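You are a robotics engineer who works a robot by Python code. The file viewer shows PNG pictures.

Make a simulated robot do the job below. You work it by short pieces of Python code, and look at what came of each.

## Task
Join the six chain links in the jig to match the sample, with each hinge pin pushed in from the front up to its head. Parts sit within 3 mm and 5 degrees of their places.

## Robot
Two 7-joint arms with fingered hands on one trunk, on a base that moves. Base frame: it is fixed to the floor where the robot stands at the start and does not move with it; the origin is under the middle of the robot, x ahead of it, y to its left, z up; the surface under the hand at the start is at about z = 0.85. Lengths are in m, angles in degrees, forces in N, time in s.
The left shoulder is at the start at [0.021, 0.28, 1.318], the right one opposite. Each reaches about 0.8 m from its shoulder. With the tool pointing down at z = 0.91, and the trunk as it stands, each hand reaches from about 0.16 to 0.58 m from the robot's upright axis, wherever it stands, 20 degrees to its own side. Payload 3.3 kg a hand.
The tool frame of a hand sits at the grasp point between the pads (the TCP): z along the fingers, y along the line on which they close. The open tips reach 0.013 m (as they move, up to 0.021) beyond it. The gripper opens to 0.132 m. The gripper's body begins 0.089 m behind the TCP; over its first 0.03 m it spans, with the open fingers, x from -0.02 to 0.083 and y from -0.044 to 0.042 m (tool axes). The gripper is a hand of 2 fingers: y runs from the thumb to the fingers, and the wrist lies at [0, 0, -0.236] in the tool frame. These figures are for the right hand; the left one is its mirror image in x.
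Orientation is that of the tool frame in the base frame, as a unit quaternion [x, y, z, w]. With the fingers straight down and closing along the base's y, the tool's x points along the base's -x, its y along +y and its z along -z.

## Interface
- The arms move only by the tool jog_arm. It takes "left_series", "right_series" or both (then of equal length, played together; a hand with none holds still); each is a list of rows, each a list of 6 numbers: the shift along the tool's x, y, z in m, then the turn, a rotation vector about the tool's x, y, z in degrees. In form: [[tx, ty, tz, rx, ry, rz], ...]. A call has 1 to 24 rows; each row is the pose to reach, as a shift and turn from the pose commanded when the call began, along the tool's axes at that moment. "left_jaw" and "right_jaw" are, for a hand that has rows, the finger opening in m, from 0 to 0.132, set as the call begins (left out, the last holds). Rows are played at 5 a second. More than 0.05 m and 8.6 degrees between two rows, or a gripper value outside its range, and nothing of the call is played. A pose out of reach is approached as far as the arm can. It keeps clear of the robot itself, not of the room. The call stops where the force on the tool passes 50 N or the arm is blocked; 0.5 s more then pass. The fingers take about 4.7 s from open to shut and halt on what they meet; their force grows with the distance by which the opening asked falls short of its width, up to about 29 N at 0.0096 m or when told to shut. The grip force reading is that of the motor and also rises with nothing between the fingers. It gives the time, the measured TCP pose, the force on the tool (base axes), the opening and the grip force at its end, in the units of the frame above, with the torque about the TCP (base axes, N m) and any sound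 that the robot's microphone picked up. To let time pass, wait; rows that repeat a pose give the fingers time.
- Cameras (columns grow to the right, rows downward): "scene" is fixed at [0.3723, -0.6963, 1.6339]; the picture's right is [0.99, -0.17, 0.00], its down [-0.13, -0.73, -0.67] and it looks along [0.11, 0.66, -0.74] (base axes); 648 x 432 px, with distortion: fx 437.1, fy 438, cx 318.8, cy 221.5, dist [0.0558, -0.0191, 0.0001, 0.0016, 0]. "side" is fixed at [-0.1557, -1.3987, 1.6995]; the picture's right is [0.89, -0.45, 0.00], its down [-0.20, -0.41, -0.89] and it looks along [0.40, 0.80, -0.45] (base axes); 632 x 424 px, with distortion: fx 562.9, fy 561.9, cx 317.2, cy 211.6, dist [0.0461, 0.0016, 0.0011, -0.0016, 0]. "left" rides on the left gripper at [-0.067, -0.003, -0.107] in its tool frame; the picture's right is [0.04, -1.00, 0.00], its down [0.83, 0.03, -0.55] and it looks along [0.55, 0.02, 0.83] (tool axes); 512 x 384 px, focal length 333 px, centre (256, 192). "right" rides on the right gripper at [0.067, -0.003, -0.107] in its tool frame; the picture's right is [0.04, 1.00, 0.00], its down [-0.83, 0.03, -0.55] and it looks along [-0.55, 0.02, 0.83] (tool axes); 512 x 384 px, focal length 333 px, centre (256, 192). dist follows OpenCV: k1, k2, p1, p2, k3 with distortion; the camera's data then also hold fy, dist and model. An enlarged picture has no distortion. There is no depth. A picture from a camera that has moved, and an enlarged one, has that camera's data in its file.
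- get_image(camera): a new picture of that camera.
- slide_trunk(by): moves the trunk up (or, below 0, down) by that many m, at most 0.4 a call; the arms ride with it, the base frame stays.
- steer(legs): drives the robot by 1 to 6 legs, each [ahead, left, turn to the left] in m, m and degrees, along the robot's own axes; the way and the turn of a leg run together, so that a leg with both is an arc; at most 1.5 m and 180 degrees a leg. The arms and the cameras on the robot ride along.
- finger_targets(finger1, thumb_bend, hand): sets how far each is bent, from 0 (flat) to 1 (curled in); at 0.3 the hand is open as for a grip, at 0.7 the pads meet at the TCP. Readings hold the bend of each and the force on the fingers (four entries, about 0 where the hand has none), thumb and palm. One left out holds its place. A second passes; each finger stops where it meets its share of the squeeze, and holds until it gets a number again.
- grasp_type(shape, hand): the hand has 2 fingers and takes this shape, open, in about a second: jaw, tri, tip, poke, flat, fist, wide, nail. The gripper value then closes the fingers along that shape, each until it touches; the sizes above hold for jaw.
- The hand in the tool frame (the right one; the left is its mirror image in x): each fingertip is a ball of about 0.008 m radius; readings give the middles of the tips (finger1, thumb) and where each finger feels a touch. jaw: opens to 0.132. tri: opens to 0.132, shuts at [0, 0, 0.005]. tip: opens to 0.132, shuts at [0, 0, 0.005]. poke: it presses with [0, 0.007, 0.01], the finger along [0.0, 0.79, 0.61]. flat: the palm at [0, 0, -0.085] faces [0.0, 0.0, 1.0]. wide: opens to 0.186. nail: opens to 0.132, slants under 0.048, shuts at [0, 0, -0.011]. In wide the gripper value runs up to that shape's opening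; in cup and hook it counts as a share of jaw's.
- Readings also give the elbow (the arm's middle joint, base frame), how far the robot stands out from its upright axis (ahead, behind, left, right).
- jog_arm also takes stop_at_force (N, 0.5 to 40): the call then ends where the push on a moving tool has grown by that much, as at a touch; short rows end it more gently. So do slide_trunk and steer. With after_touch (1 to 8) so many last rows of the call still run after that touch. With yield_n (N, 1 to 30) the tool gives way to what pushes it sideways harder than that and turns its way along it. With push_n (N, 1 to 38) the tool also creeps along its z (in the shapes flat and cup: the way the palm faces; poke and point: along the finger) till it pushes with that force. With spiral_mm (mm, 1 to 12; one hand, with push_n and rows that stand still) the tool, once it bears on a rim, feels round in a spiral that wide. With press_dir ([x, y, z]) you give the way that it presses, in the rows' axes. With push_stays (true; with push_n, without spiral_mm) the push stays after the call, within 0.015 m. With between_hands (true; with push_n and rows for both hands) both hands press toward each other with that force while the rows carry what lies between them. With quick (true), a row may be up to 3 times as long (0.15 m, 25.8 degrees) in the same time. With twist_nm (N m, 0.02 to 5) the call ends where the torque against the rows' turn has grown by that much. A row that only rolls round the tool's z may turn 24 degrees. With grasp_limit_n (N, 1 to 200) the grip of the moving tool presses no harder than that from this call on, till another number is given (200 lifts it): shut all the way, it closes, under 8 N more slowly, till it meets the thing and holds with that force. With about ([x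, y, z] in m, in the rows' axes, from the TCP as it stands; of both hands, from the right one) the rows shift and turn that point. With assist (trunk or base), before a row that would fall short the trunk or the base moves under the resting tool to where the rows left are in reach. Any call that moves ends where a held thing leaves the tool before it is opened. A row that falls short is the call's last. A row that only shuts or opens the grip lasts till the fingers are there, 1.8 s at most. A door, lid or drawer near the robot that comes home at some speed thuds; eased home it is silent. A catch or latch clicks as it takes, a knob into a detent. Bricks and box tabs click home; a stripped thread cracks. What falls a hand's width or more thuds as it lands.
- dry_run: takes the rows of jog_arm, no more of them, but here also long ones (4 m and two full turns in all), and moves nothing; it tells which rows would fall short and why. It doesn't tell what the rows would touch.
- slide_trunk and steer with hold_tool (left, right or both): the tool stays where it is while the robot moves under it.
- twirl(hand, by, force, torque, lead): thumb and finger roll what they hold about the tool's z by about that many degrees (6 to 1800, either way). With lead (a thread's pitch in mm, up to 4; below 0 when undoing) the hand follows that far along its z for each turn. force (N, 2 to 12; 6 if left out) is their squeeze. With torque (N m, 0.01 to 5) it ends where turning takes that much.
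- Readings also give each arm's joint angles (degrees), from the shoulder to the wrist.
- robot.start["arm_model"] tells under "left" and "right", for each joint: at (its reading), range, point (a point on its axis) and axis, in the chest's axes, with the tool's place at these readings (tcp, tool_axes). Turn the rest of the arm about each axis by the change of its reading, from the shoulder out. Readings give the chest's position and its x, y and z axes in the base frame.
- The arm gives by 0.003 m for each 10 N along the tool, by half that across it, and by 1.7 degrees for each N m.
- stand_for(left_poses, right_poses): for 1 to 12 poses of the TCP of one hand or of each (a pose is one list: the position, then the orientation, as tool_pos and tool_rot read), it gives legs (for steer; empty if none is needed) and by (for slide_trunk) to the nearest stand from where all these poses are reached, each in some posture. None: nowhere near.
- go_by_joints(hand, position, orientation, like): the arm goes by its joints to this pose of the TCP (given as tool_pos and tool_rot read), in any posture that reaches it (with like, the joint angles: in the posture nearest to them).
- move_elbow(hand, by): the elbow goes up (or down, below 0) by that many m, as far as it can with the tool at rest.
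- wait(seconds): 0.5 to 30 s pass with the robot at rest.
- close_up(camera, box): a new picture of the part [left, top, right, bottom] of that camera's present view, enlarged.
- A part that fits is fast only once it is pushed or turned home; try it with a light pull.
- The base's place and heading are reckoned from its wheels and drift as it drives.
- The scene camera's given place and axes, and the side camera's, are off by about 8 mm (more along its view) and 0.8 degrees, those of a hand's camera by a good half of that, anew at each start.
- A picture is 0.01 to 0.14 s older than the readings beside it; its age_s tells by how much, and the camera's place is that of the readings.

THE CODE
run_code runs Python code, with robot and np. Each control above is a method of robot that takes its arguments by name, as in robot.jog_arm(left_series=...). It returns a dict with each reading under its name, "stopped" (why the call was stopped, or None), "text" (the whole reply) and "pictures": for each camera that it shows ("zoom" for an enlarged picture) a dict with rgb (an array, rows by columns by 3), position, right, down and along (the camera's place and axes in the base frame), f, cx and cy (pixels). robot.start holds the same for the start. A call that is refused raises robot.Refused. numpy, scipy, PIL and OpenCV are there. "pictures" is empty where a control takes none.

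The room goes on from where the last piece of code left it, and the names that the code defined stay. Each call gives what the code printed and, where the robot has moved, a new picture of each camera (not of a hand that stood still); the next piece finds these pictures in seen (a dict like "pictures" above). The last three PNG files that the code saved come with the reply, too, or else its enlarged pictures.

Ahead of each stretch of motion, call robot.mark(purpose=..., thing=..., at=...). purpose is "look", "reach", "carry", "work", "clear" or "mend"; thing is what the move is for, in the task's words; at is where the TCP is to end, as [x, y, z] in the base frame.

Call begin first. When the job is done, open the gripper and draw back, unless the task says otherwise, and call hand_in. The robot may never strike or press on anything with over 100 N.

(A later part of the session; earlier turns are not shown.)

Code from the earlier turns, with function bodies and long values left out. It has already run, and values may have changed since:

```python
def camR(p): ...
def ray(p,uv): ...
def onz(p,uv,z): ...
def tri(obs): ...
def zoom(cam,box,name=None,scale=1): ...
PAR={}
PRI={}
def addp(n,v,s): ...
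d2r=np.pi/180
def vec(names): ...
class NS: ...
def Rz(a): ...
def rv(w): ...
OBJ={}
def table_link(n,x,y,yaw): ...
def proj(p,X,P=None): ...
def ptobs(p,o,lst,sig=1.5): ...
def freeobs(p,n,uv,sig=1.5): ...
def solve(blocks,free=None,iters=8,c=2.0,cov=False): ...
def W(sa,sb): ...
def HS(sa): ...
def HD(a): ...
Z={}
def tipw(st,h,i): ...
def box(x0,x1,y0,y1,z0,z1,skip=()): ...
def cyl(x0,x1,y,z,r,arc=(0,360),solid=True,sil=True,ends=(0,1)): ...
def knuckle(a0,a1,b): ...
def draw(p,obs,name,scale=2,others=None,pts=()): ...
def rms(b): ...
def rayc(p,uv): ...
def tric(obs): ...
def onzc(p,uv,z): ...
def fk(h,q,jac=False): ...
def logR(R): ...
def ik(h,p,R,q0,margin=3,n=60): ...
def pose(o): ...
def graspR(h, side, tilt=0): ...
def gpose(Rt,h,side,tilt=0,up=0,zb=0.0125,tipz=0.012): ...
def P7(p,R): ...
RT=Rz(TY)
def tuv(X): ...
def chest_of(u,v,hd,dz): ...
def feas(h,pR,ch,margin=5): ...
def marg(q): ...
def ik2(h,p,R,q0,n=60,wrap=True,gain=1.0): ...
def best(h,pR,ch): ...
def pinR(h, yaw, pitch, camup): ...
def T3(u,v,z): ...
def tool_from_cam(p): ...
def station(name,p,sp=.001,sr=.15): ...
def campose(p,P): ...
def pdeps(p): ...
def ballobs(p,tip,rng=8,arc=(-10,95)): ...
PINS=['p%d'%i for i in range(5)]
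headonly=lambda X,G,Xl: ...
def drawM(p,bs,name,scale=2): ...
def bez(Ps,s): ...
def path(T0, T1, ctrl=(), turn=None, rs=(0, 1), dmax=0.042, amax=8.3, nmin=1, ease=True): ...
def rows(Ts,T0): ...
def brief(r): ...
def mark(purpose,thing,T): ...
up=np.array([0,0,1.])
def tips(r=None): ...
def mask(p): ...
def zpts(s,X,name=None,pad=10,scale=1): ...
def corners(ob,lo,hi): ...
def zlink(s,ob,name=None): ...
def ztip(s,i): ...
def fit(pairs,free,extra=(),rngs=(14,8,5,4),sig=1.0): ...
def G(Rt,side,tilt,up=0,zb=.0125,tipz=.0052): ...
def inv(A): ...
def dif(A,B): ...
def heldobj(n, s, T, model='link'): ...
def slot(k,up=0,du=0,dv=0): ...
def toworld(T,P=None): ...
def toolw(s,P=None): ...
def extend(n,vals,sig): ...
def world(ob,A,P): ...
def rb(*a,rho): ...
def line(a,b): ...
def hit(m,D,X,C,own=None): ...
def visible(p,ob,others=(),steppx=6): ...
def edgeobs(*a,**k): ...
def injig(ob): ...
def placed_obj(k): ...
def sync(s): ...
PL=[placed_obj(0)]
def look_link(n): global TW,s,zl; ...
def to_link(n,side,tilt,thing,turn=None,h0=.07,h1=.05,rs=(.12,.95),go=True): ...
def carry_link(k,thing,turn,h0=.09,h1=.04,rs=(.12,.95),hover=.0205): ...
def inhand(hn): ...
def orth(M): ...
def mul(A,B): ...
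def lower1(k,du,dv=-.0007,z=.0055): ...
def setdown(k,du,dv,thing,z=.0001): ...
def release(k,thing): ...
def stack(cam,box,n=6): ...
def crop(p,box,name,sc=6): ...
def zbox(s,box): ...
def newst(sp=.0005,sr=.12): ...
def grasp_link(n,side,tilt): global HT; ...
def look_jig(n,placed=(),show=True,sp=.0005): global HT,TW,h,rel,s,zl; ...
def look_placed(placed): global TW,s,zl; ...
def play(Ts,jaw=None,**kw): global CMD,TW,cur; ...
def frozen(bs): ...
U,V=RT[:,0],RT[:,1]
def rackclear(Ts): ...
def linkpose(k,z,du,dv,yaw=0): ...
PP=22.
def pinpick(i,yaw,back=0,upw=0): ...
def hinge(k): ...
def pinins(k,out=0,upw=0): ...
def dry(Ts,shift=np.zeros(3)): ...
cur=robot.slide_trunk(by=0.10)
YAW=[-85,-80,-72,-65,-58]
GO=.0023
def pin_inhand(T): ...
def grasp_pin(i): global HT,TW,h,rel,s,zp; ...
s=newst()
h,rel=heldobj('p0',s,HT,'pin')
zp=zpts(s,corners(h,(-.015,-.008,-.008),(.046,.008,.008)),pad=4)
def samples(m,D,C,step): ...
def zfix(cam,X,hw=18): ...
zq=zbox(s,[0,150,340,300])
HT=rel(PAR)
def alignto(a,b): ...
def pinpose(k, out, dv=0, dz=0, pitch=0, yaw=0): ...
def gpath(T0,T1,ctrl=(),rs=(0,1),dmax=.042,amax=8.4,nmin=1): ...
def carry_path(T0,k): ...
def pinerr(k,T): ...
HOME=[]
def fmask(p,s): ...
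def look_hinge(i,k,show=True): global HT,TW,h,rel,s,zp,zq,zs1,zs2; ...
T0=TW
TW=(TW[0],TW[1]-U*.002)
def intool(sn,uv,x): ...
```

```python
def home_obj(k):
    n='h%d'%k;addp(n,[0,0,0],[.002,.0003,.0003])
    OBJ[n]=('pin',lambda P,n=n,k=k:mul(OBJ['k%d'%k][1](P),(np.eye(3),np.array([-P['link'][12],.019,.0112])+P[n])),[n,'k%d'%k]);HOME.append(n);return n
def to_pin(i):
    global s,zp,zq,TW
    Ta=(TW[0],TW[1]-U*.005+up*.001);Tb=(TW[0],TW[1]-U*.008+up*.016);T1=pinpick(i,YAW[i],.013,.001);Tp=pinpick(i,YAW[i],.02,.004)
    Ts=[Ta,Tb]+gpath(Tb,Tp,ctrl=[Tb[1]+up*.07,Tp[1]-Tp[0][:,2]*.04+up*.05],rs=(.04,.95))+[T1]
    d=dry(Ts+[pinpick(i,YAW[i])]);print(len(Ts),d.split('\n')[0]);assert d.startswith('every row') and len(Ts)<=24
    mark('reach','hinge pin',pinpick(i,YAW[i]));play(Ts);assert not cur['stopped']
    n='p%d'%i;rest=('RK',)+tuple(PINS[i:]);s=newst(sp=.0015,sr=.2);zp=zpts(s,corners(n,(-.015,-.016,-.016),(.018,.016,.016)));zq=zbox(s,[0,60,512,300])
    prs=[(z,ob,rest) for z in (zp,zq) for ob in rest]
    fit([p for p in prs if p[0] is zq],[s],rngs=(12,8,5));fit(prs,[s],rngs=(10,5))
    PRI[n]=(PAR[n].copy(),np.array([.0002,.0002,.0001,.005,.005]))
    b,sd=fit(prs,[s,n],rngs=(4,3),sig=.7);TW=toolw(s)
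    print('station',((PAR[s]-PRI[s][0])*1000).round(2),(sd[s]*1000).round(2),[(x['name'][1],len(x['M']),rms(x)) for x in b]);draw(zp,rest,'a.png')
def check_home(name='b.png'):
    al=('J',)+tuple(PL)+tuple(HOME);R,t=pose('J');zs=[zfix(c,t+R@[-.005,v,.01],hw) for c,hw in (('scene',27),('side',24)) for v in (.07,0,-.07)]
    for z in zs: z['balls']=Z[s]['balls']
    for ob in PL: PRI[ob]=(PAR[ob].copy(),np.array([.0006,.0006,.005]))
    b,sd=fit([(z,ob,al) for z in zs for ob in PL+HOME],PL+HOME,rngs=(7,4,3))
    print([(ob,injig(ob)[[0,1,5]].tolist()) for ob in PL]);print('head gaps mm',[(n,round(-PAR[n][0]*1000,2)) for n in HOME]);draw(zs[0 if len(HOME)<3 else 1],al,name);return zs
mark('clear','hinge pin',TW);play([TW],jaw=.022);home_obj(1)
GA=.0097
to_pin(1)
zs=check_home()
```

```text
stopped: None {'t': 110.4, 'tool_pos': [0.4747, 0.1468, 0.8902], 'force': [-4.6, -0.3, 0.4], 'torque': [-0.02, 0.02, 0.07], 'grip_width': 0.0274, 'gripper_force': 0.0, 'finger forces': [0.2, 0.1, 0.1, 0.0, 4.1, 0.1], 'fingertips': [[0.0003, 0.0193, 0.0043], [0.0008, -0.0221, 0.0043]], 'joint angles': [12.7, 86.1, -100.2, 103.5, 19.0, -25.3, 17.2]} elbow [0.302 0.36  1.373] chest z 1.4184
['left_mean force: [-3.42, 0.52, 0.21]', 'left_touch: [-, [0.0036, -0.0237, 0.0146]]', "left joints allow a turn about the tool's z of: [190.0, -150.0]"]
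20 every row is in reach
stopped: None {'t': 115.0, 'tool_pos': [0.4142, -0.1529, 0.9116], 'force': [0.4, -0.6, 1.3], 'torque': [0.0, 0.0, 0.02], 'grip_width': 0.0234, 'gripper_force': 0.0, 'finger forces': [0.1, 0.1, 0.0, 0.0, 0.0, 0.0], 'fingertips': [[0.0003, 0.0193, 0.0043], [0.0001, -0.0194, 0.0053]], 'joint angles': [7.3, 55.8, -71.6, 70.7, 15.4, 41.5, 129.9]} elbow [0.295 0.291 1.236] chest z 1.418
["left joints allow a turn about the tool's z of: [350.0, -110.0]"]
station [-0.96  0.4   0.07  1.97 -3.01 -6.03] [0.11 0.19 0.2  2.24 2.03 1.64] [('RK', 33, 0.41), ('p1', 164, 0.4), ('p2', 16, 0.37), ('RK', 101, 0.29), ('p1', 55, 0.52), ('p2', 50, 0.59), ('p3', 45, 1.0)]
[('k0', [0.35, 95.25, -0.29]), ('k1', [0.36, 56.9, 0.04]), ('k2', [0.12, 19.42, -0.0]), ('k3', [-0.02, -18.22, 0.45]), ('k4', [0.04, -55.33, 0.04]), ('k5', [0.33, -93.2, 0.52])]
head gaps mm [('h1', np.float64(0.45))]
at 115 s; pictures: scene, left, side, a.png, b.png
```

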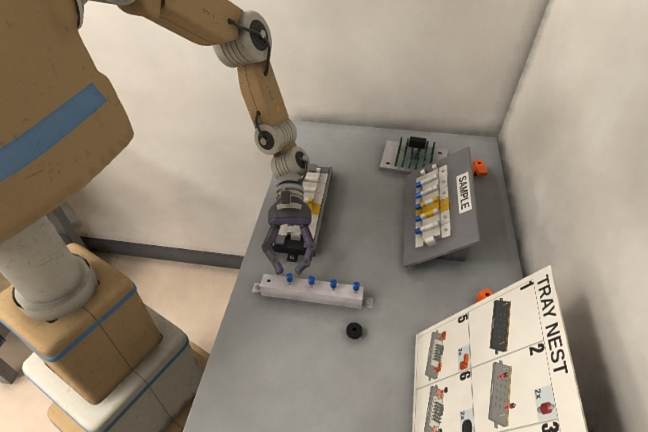

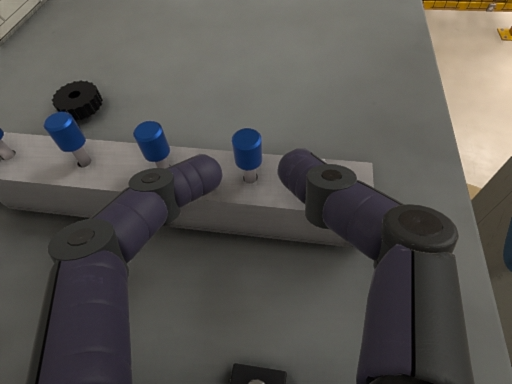

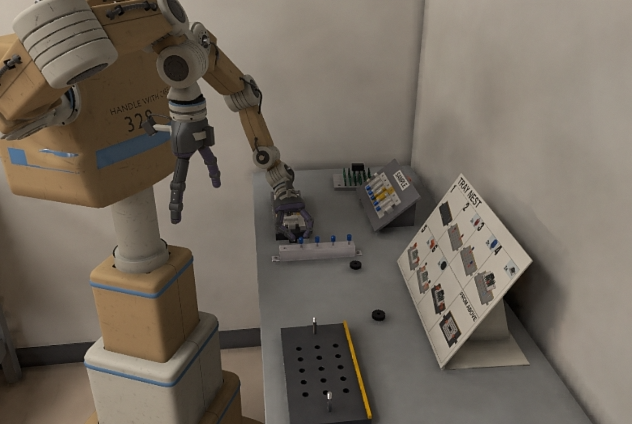

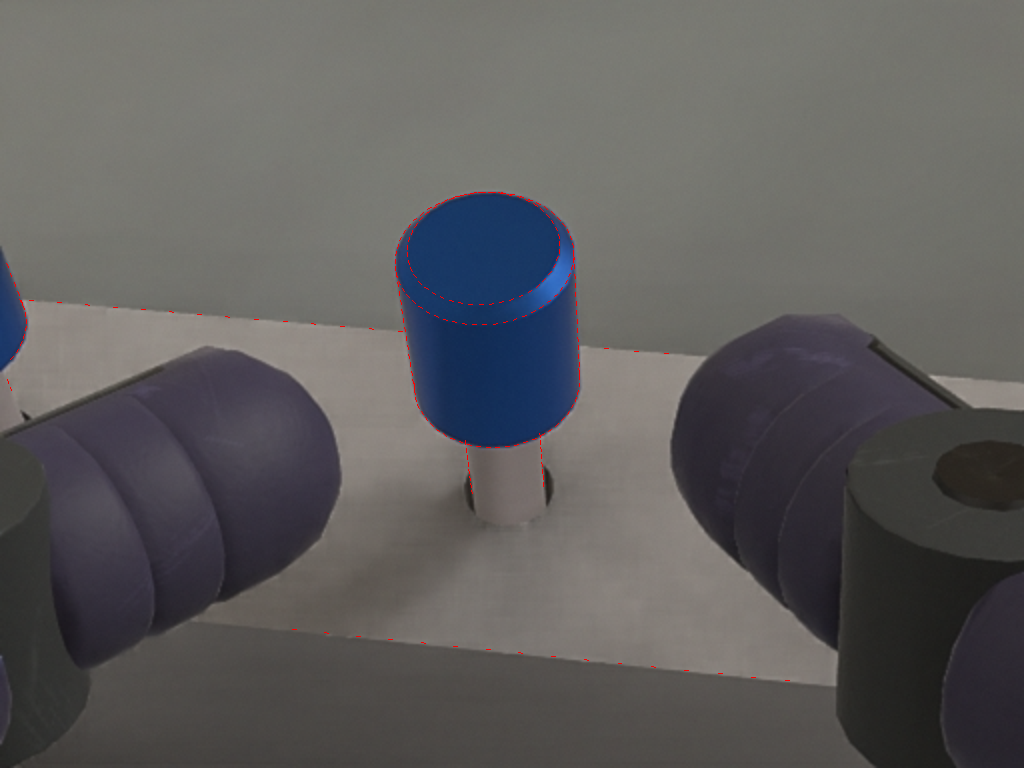

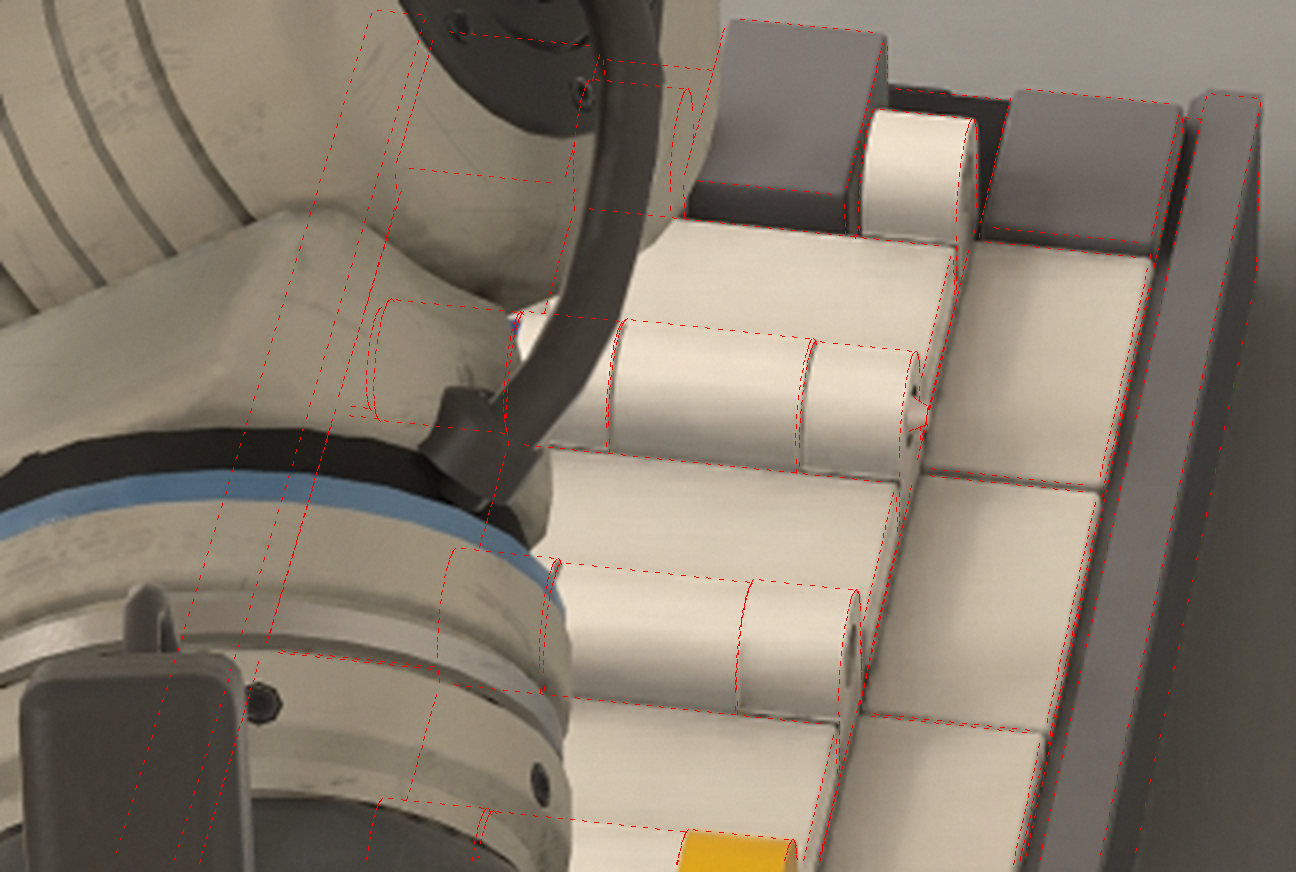

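```python
def pinpick(i,yaw,back=0,upw=0):
    R=pinR('left',yaw,PP,1);d=RT@Rz(yaw*d2r)@np.array([1.,0,0]);c=pose('p%d'%i)[1]+up*(GA+upw)-d*(GO+back);return R,c-R[:,2]*.0048-R[:,1]*.0006
GO=.0024
def fetch(i,k):
    global TW
    grasp_pin(i);g=pin_inhand(HT);assert .008<cur['left_grip_width']<.012 and .8<g['grip_uvz'][2]<4
    Tl=[(TW[0],TW[1]+up*d) for d in (.008,.022,.038)];Ts=Tl+carry_path(Tl[-1],k)
    tipz=[mul(T,HT)[1]+mul(T,HT)[0][:,0]*.045 for T in Ts];print(len(Ts),[tuv(t).tolist() for t in tipz[2:]])
    for t in tipz[4:]:
        q=tuv(t);assert q[0]<.4065 or q[2]>.903
    d=dry(Ts+[pinpose(k,0)]);print(d.split('\n')[0]);assert d.startswith('every row') and len(Ts)<=24
    mark('carry','hinge pin',Ts[-1]);play(Ts);assert not cur['stopped']
    return look_hinge(i,k)
bq=fetch(1,2)
```

```text
stopped: None {'t': 115.9, 'tool_pos': [0.41, -0.1653, 0.9104], 'force': [0.6, -0.4, 0.7], 'torque': [-0.01, 0.0, 0.03], 'grip_width': 0.0234, 'gripper_force': 0.1, 'finger forces': [0.0, 0.0, 0.0, 0.0, 0.1, 0.0], 'fingertips': [[0.0003, 0.0193, 0.0043], [0.0001, -0.0194, 0.0053]], 'joint angles': [8.0, 54.4, -71.3, 70.7, 14.9, 40.4, 129.8]} elbow [0.3   0.284 1.232] chest z 1.418
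["left joints allow a turn about the tool's z of: [340.0, -110.0]"]
stopped: None {'t': 117.4, 'tool_pos': [0.4125, -0.1622, 0.9096], 'force': [2.0, 4.6, 0.1], 'torque': [0.03, 0.01, 0.0], 'grip_width': 0.0061, 'gripper_force': 18.0, 'finger forces': [11.2, 0.0, 0.0, 0.0, 12.2, 0.0], 'fingertips': [[-0.0004, 0.0091, 0.0036], [-0.001, -0.0051, 0.0018]], 'joint angles': [7.8, 54.7, -71.3, 70.7, 14.9, 40.3, 129.8]} elbow [0.298 0.285 1.234] chest z 1.4179
['left_mean force: [0.6, 1.66, 0.26]', 'left_touch: [[-0.0039, 0.008, 0.0111], [-0.0032, -0.004, 0.0084]]', "left joints allow a turn about the tool's z of: [340.0, -110.0]"]
station [ 1.29  2.34 -0.53  1.33 -0.48  2.19] moved [ 0.12  0.57  1.4   1.12 -0.61  0.12] {'grip_uvz': array([-7.76, -0.1 ,  4.38]), 'yaw': np.float64(-0.86), 'pitch_up': np.float64(1.21)} [('RK', 22, 0.47), ('p2', 17, 0.21), ('RK', 79, 0.15), ('p2', 48, 0.48), ('p3', 48, 0.72), ('p1_s51', 34, 1.28)]
Traceback (most recent call last):
  File "code74", line 15, in <module>
    bq=fetch(1,2)
  File "code74", line 7, in fetch
    grasp_pin(i);g=pin_inhand(HT);assert .008<cur['left_grip_width']<.012 and .8<g['grip_uvz'][2]<4
                                         ^^^^^^^^^^^^^^^^^^^^^^^^^^^^^^^^^^^^^^^^^^^^^^^^^^^^^^^^^^
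AssertionError
at 117 s; pictures: scene, left, side, a.png
```

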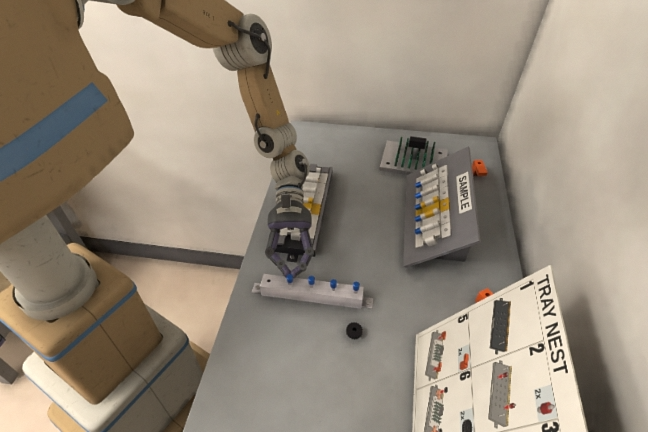

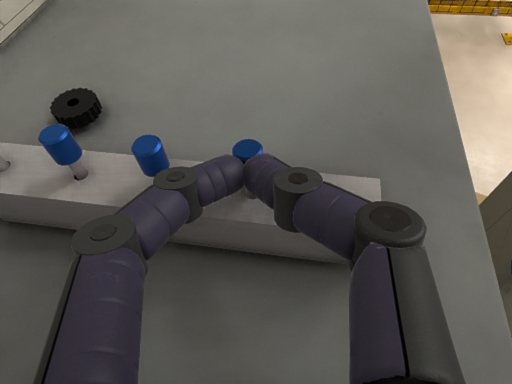

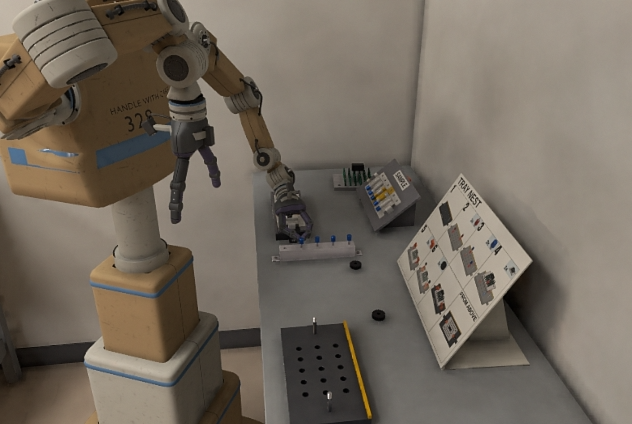

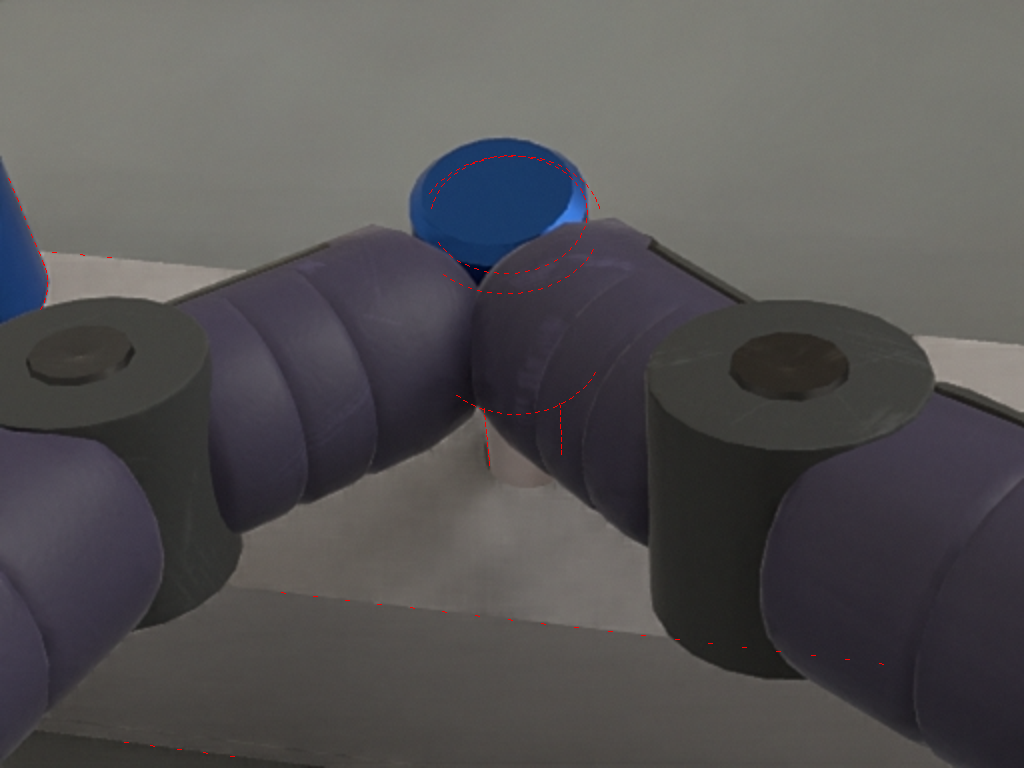

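```python
GO=.0012;GA=.0092
def look_pin(i):
    global s,zp,zq,TW
    n='p%d'%i;rest=('RK',)+tuple(PINS[i:]);s=newst(sp=.001,sr=.12);zp=zpts(s,corners(n,(-.015,-.016,-.016),(.018,.016,.016)));zq=zbox(s,[0,60,512,300])
    prs=[(z,ob,rest) for z in (zp,zq) for ob in rest]
    fit([p for p in prs if p[0] is zq],[s],rngs=(12,8,5))
    PRI[n]=(PAR[n].copy(),np.array([.0006,.0006,.0001,.02,.02]));fx=[(fmask(zfix(c,pose(n)[1],22),s),n,rest) for c in ('scene','side')]
    fit(prs+fx,[s,n],rngs=(10,6))
    b,sd=fit(prs+fx,[s,n],rngs=(4,3),sig=.7);TW=toolw(s);g=pin_inhand(mul(inv(TW),pose(n)))
    print('station',((PAR[s]-PRI[s][0])*1000).round(2),'pin',((PAR[n]-PRI[n][0])*1000).round(2),[(x['name'][1],len(x['M']),rms(x)) for x in b],g);draw(zp,rest,'a.png');return g
mark('mend','hinge pin',pinpick(1,YAW[1]))
play([TW],jaw=.022);TW=(TW[0],TW[1]-V*.0015)
g=look_pin(1)
```

```text
stopped: None {'t': 119.2, 'tool_pos': [0.4123, -0.1623, 0.9097], 'force': [0.7, -0.1, 0.1], 'torque': [0.0, -0.01, -0.01], 'grip_width': 0.0228, 'gripper_force': 0.1, 'finger forces': [0.0, 0.0, 0.0, 0.0, 0.0, 0.0], 'fingertips': [[0.0004, 0.0184, 0.0041], [0.0002, -0.0195, 0.0052]], 'joint angles': [7.7, 54.6, -71.2, 70.4, 15.0, 40.8, 129.8]} elbow [0.298 0.285 1.234] chest z 1.4183
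['left_mean force: [0.27, 0.78, 0.1]', "left joints allow a turn about the tool's z of: [350.0, -110.0]"]
station [-0.25  1.93  0.22 -4.46 -1.02 -0.86] pin [ 0.27 -1.83 -0.07 60.61 -0.46] [('RK', 28, 0.79), ('p1', 168, 0.49), ('p2', 5, 0.54), ('RK', 86, 0.36), ('p1', 56, 0.66), ('p2', 42, 0.79), ('p3', 47, 0.86), ('p1', 180, 0.56), ('p1', 132, 1.12)] {'grip_uvz': array([-9.49,  1.05,  7.02]), 'yaw': np.float64(0.57), 'pitch_up': np.float64(3.89)}
at 119 s; pictures: scene, left, side, a.png
```

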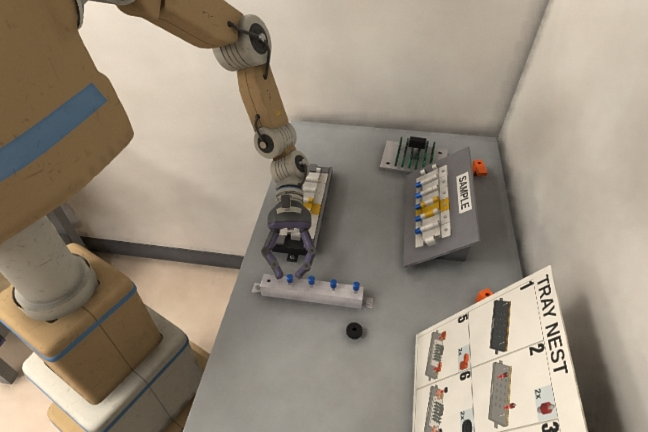

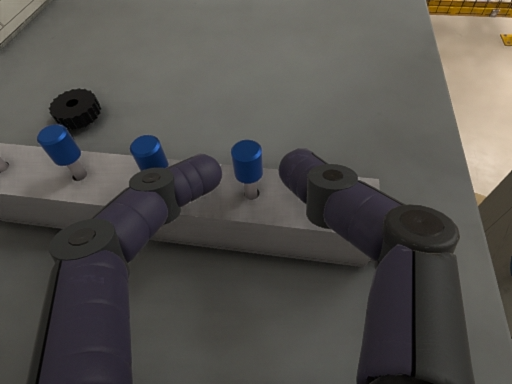

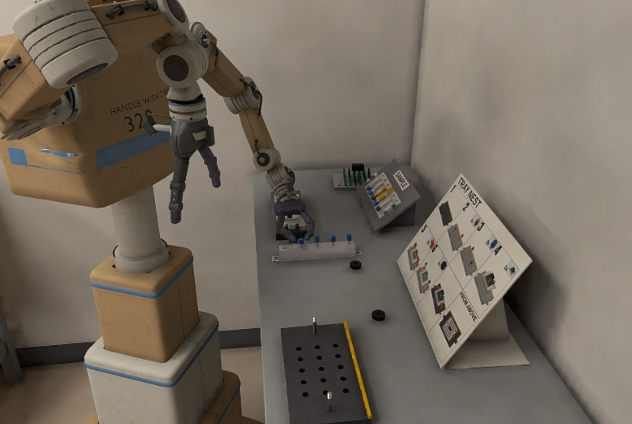

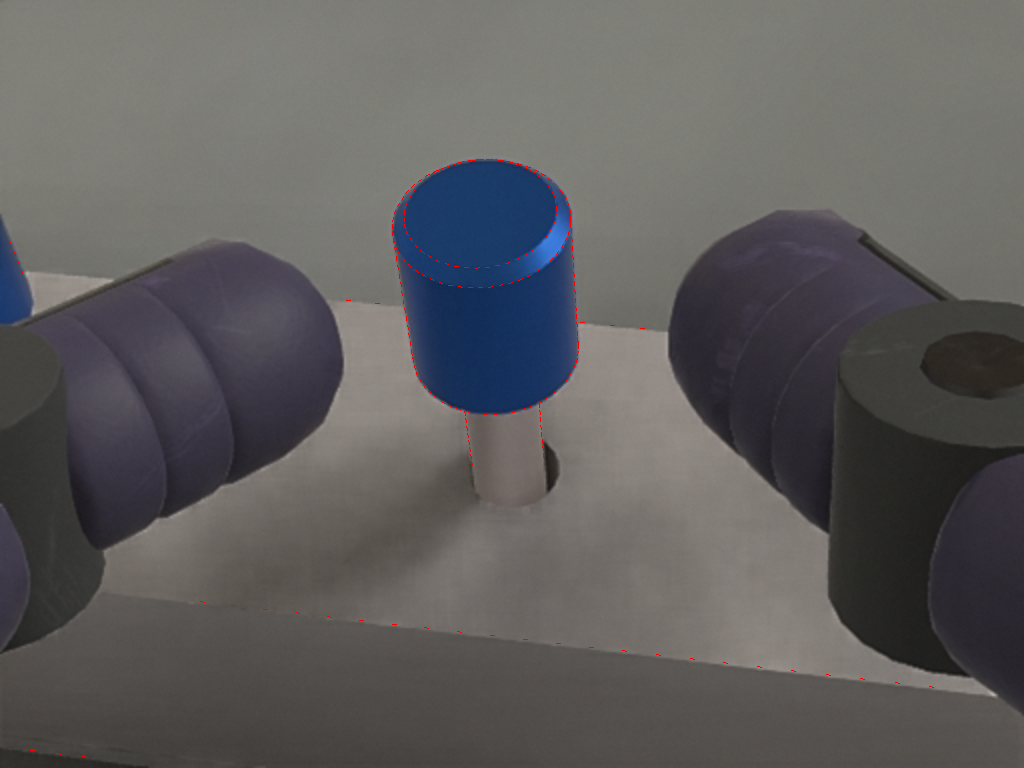

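```python
def step_to_grip(i,g,gain=1.0):
    d=RT@Rz(YAW[i]*d2r)@np.array([1.,0,0]);e=g['grip_uvz']/1000
    play(path(TW,(TW[0],TW[1]+d*(e[2]-GO)*gain+up*(GA+e[0])+TW[0][:,1]*(e[1]-.0006)),dmax=.004),stop_at_force=5)
step_to_grip(1,g,.78)
TW=(TW[0],TW[1]-V*.0005);g=look_pin(1)
```

```text
stopped: None {'t': 119.8, 'tool_pos': [0.4124, -0.1695, 0.9098], 'force': [-0.2, -0.1, -0.8], 'torque': [0.0, 0.01, 0.04], 'grip_width': 0.0227, 'gripper_force': 0.0, 'finger forces': [0.0, 0.0, 0.0, 0.1, 0.0, 0.0], 'fingertips': [[0.0004, 0.0184, 0.0041], [0.0002, -0.0195, 0.0052]], 'joint angles': [8.4, 53.9, -71.3, 70.4, 14.4, 40.1, 129.6]} elbow [0.3   0.283 1.231] chest z 1.4183
["left joints allow a turn about the tool's z of: [340.0, -110.0]"]
station [ 0.26 -0.22 -0.04 -1.87  0.23  0.11] pin [ 0.01 -0.08 -0.03 -0.29 -0.27] [('RK', 28, 0.51), ('p1', 167, 0.35), ('p2', 5, 0.11), ('RK', 82, 0.22), ('p1', 57, 0.53), ('p2', 39, 0.76), ('p3', 47, 0.9), ('p1', 180, 0.61), ('p1', 135, 0.65)] {'grip_uvz': array([-9.2 ,  0.42,  1.86]), 'yaw': np.float64(0.56), 'pitch_up': np.float64(3.98)}
at 120 s; pictures: scene, left, side, a.png
```

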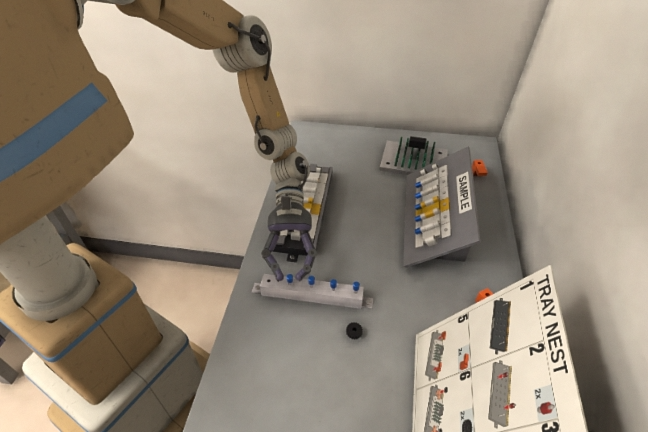

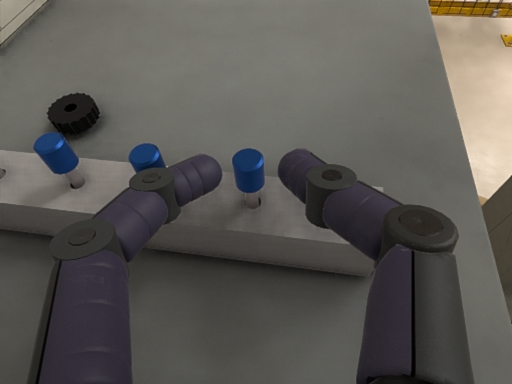

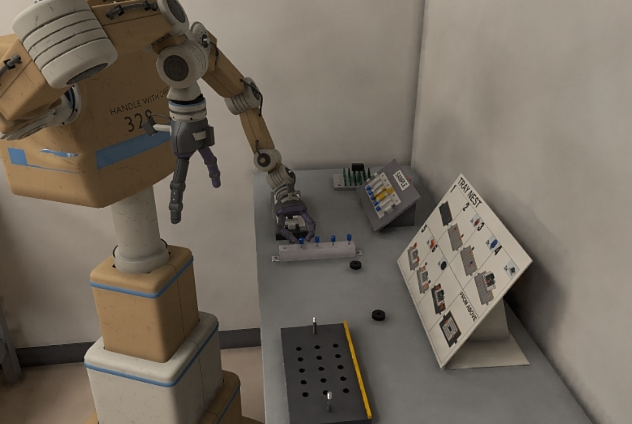

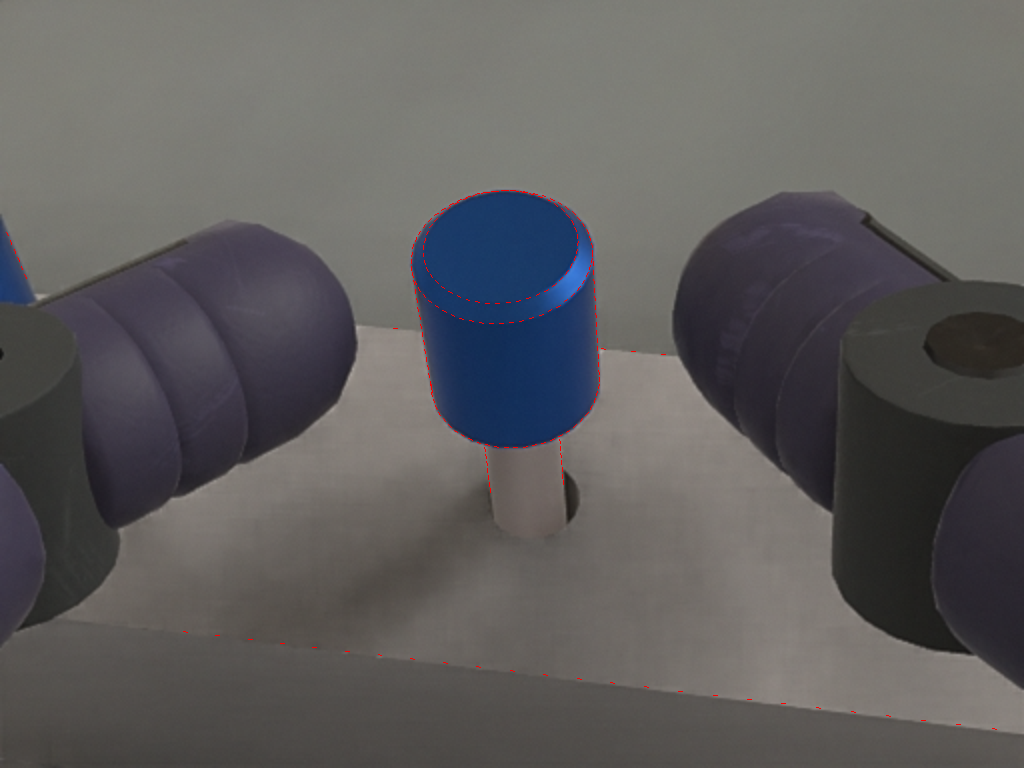

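```python
def close_pin(i,g):
    global s,h,rel,HT,TW,zp
    d=RT@Rz(YAW[i]*d2r)@np.array([1.,0,0]);e=g['grip_uvz']/1000;n='p%d'%i
    T=(TW[0],TW[1]+d*(e[2]-GO)*(abs(e[2]-GO)>.0004))
    play([T,T] if abs(e[2]-GO)>.0004 else [T],jaw=0,grasp_limit_n=13)
    s=newst();zp=zpts(s,corners(n,(-.015,-.016,-.016),(.018,.016,.016)));zq=zbox(s,[0,100,512,300]);rest=('RK',)+tuple(PINS[i+1:])
    h,rel=heldobj(n,s,mul(inv(TW),pose(n)),'pin');PRI[h]=(np.zeros(6),np.array([.0003,.0007,.0007,1e-4,.015,.015]))
    b2,sd=fit([(zp,h,rest)],[h],rngs=(10,6,4,3),sig=.7);HT=rel(PAR)
    print(pin_inhand(HT),[(x['name'][1],len(x['M']),rms(x)) for x in b2]);draw(zp,rest+(h,),'a.png')
close_pin(1,g)
```

```text
stopped: None {'t': 121.2, 'tool_pos': [0.4101, -0.1704, 0.909], 'force': [-0.6, 1.1, 0.4], 'torque': [-0.02, 0.01, 0.01], 'grip_width': 0.0091, 'gripper_force': 12.8, 'finger forces': [11.0, 0.1, 0.0, 0.0, 11.6, 0.1], 'fingertips': [[-0.0002, 0.0142, 0.0052], [0.0, -0.0101, 0.0041]], 'joint angles': [8.4, 53.8, -71.3, 70.5, 14.3, 39.9, 129.5]} elbow [0.3   0.283 1.231] chest z 1.4183
['left_touch: [[0.0001, 0.0083, 0.0041], [0.0002, -0.0032, 0.0049]]', "left joints allow a turn about the tool's z of: [340.0, -110.0]"]
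{'grip_uvz': array([-9.21,  1.64, -0.6 ]), 'yaw': np.float64(1.91), 'pitch_up': np.float64(4.07)} [('p1_s54', 113, 0.38)]
at 121 s; pictures: scene, left, side, a.png
```

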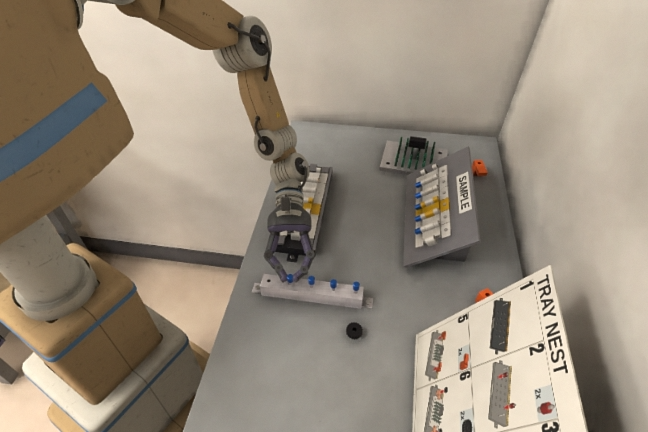

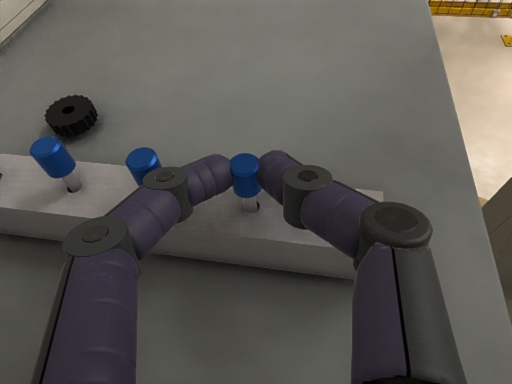

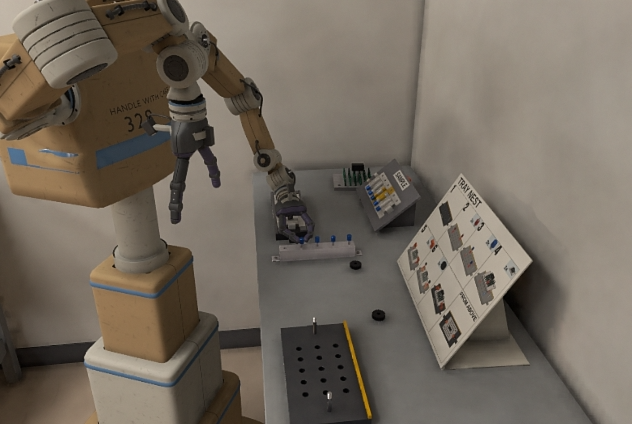

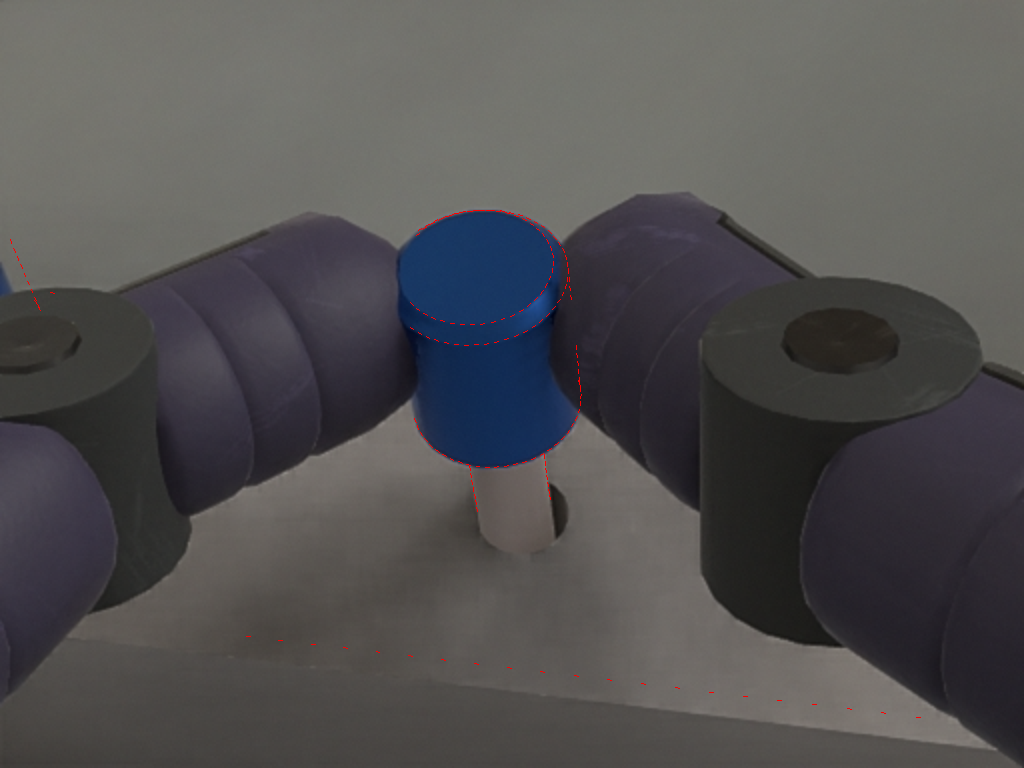

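```python
d=RT@Rz(YAW[1]*d2r)@np.array([1.,0,0]);TW=(TW[0],TW[1]+d*.0018)
play([TW],jaw=.019)
play([(TW[0],TW[1]-d*.0018+TW[0][:,1]*.0005)])
g=look_pin(1)
```

```text
stopped: None {'t': 122.5, 'tool_pos': [0.4103, -0.1704, 0.909], 'force': [0.2, 0.4, -0.7], 'torque': [-0.01, 0.01, -0.03], 'grip_width': 0.0186, 'gripper_force': 0.0, 'finger forces': [0.1, 0.0, 0.0, 0.1, 0.0, 0.0], 'fingertips': [[0.0004, 0.0164, 0.0047], [0.0, -0.0186, 0.0046]], 'joint angles': [8.4, 53.8, -71.3, 70.5, 14.3, 39.9, 129.5]} elbow [0.3   0.283 1.231] chest z 1.4183
['left_mean force: [-0.16, 0.41, 0.24]', "left joints allow a turn about the tool's z of: [340.0, -110.0]"]
stopped: None {'t': 123.0, 'tool_pos': [0.4125, -0.169, 0.9109], 'force': [-0.3, -0.2, -0.6], 'torque': [0.0, 0.01, 0.02], 'grip_width': 0.0187, 'gripper_force': 0.0, 'finger forces': [0.0, 0.0, 0.0, 0.0, 0.1, 0.0], 'fingertips': [[0.0004, 0.0164, 0.0047], [0.0, -0.0186, 0.0046]], 'joint angles': [8.3, 54.1, -71.2, 70.6, 14.4, 40.1, 129.6]} elbow [0.299 0.283 1.234] chest z 1.4183
["left joints allow a turn about the tool's z of: [340.0, -110.0]"]
station [-0.66 -0.15  0.21 -1.3   0.17  0.06] pin [ 0.42 -0.1  -0.03  5.99 20.78] [('RK', 22, 0.57), ('p1', 171, 0.37), ('p2', 4, 0.24), ('RK', 78, 0.27), ('p1', 58, 0.59), ('p2', 39, 0.78), ('p3', 48, 0.81), ('p1', 181, 0.6), ('p1', 137, 0.55)] {'grip_uvz': array([-9.44,  0.98,  0.96]), 'yaw': np.float64(1.79), 'pitch_up': np.float64(4.2)}
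at 123 s; pictures: scene, left, side, a.png
```

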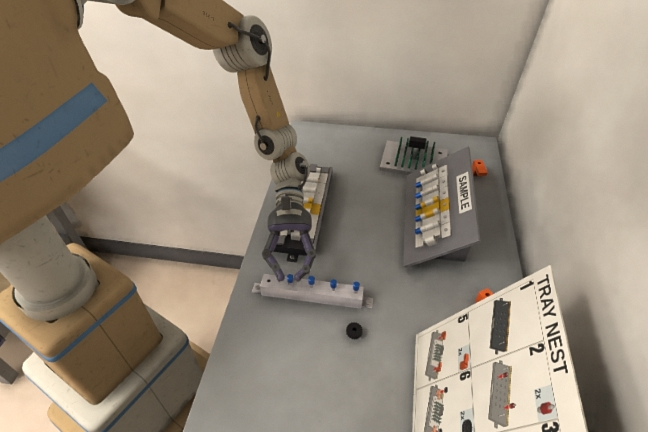

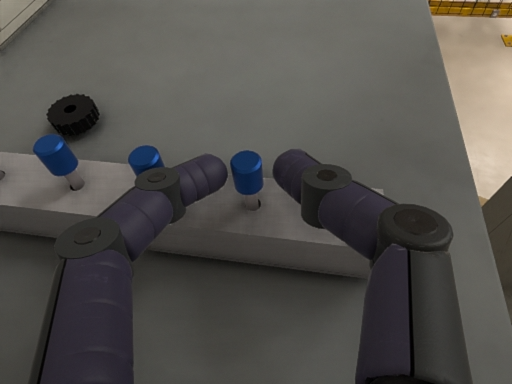

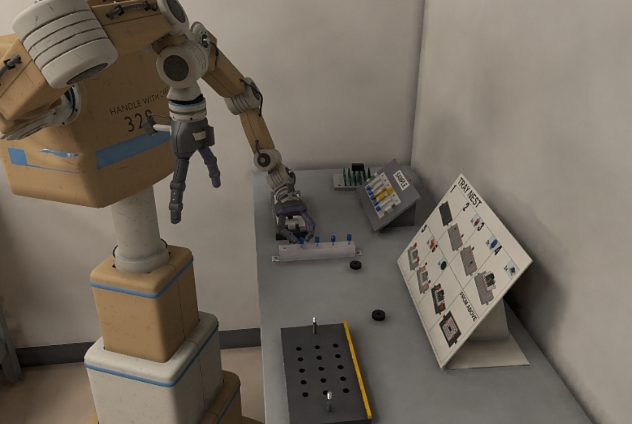

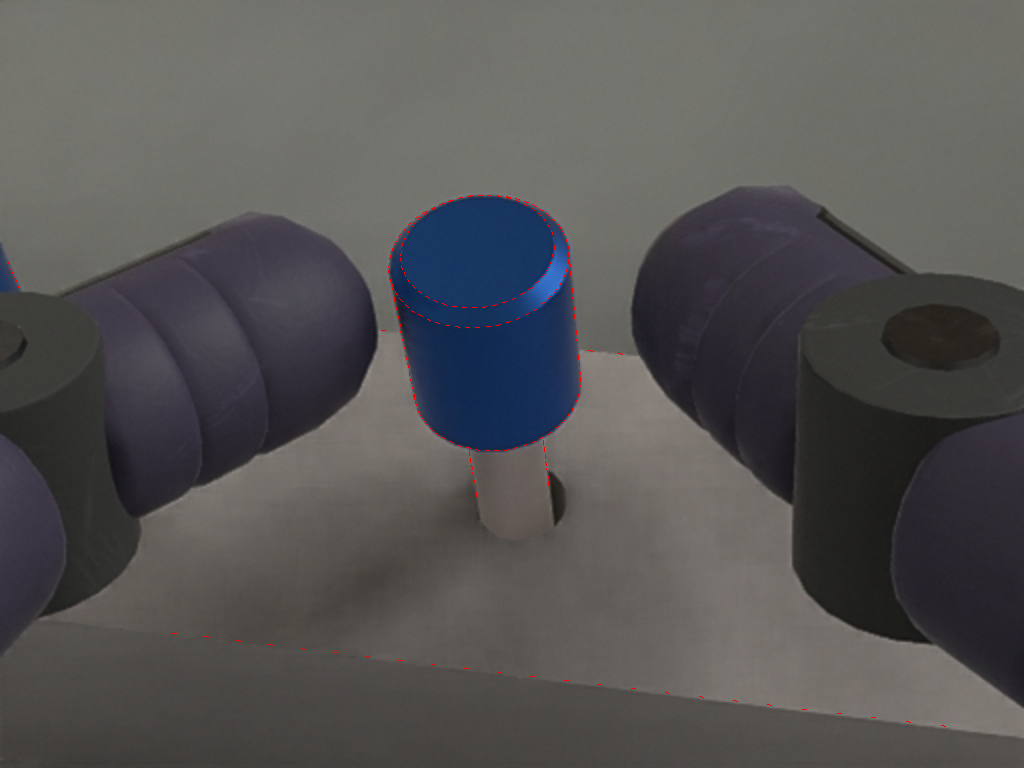

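```python
def carry_pin(i,k,h0=.04,back=0):
    g=pin_inhand(HT);assert .008<cur['left_grip_width']<.012 and .2<g['grip_uvz'][2]<2.8
    ax=-mul(TW,HT)[0][:,0];Tl=[(TW[0],TW[1]+ax*d) for d in (.008,.022,.038)]
    T1=pinpose(k,.050,dz=.001);Tp=pinpose(k,.056,dz=.003);T0=Tl[-1]
    Ts=Tl+gpath(T0,Tp,ctrl=[T0[1]+up*h0,Tp[1]+up*.065-U*.012],rs=(.02,.9))+[T1]
    tp=np.array([tuv(mul(T,HT)[1]+mul(T,HT)[0][:,0]*.045) for T in Ts]);print(len(Ts),tp[2:].tolist())
    for q in tp[4:]: assert q[0]<.4065 or q[2]>.903
    d=dry(Ts+[pinpose(k,0)]);print(d.split('\n')[0]);assert d.startswith('every row') and len(Ts)<=24
    mark('carry','hinge pin',Ts[-1]);play(Ts);assert not cur['stopped']
    return look_hinge(i,k)
close_pin(1,g)
bq=carry_pin(1,2)
```

```text
stopped: None {'t': 124.2, 'tool_pos': [0.4124, -0.1691, 0.9107], 'force': [-0.8, 0.5, 0.1], 'torque': [0.0, -0.03, 0.0], 'grip_width': 0.0092, 'gripper_force': 13.4, 'finger forces': [10.8, 0.0, 0.0, 0.1, 11.3, 0.0], 'fingertips': [[0.0007, 0.0133, 0.0048], [-0.0003, -0.0102, 0.0036]], 'joint angles': [8.3, 54.0, -71.2, 70.5, 14.4, 40.1, 129.6]} elbow [0.301 0.28  1.228] chest z 1.4183
['left_mean force: [-0.01, 0.16, 0.0]', 'left_touch: [[-0.001, 0.0076, 0.0065], [-0.0008, -0.0048, 0.0053]]', "left joints allow a turn about the tool's z of: [340.0, -110.0]"]
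{'grip_uvz': array([-9.38,  0.86,  1.27]), 'yaw': np.float64(1.91), 'pitch_up': np.float64(4.12)} [('p1_s56', 114, 0.42)]
21 [[0.446, -0.029, 0.892], [0.447, -0.023, 0.898], [0.448, -0.011, 0.904], [0.448, 0.005, 0.908], [0.447, 0.024, 0.913], [0.444, 0.045, 0.916], [0.44, 0.068, 0.919], [0.436, 0.092, 0.921], [0.431, 0.117, 0.923], [0.426, 0.141, 0.924], [0.421, 0.164, 0.924], [0.416, 0.186, 0.923], [0.411, 0.205, 0.921], [0.406, 0.222, 0.918], [0.402, 0.235, 0.914], [0.399, 0.244, 0.91], [0.397, 0.252, 0.9], [0.398, 0.255, 0.888], [0.404, 0.255, 0.886]]
every row is in reach
stopped: None {'t': 128.7, 'tool_pos': [0.4154, 0.1279, 0.8918], 'force': [-1.0, -0.4, -0.6], 'torque': [-0.03, 0.01, 0.02], 'grip_width': 0.0092, 'gripper_force': 13.1, 'finger forces': [10.7, 0.0, 0.0, 0.1, 11.2, 0.1], 'fingertips': [[0.0007, 0.0133, 0.0048], [-0.0003, -0.0102, 0.0036]], 'joint angles': [6.1, 84.9, -97.4, 112.8, 21.5, -33.4, 12.5]} elbow [0.296 0.361 1.366] chest z 1.4196
['left_touch: [[-0.0012, 0.0085, 0.006], [0.0, -0.0048, 0.0047]]', "left joints allow a turn about the tool's z of: [180.0, -160.0]"]
pin {'head': array([-50.25,   0.2 ,   1.99]), 'tip': array([-5.77, -0.07,  1.56]), 'yaw': -0.35, 'pitch_up': -0.56}
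station [-0.28  0.32  1.32  0.42  1.28 -0.13] {'grip_uvz': array([-9.54,  0.91,  1.57]), 'yaw': np.float64(1.54), 'pitch_up': np.float64(3.64)} fit [('le', 'J', 2.77), ('le', 'k1', 0.86), ('le', 'k2', 0.7), ('le', 'J', 1.17), ('le', 'p1_s57', 0.58), ('le', 'k1', 1.38), ('le', 'k2', 0.7), ('sc', 'k0', 1.22), ('sc', 'k1', 1.28), ('sc', 'k2', 1.34), ('sc', 'k3', 1.01), ('si', 'k0', 1.48), ('si', 'k1', 1.39), ('si', 'k2', 1.71), ('si', 'k3', 1.77), ('si', 'k4', 0.64), ('sc', 'p1_s57', 0.99)]
[('k0', [0.43, 95.17, 0.17]), ('k1', [0.47, 56.78, 0.01]), ('k2', [0.15, 19.38, 0.09]), ('k3', [-0.14, -18.12, 0.12]), ('k4', [-0.27, -55.79, -0.02]), ('k5', [0.43, -93.45, 0.43])]
at 129 s; pictures: scene, left, side, a.png, b.png, c.png
```

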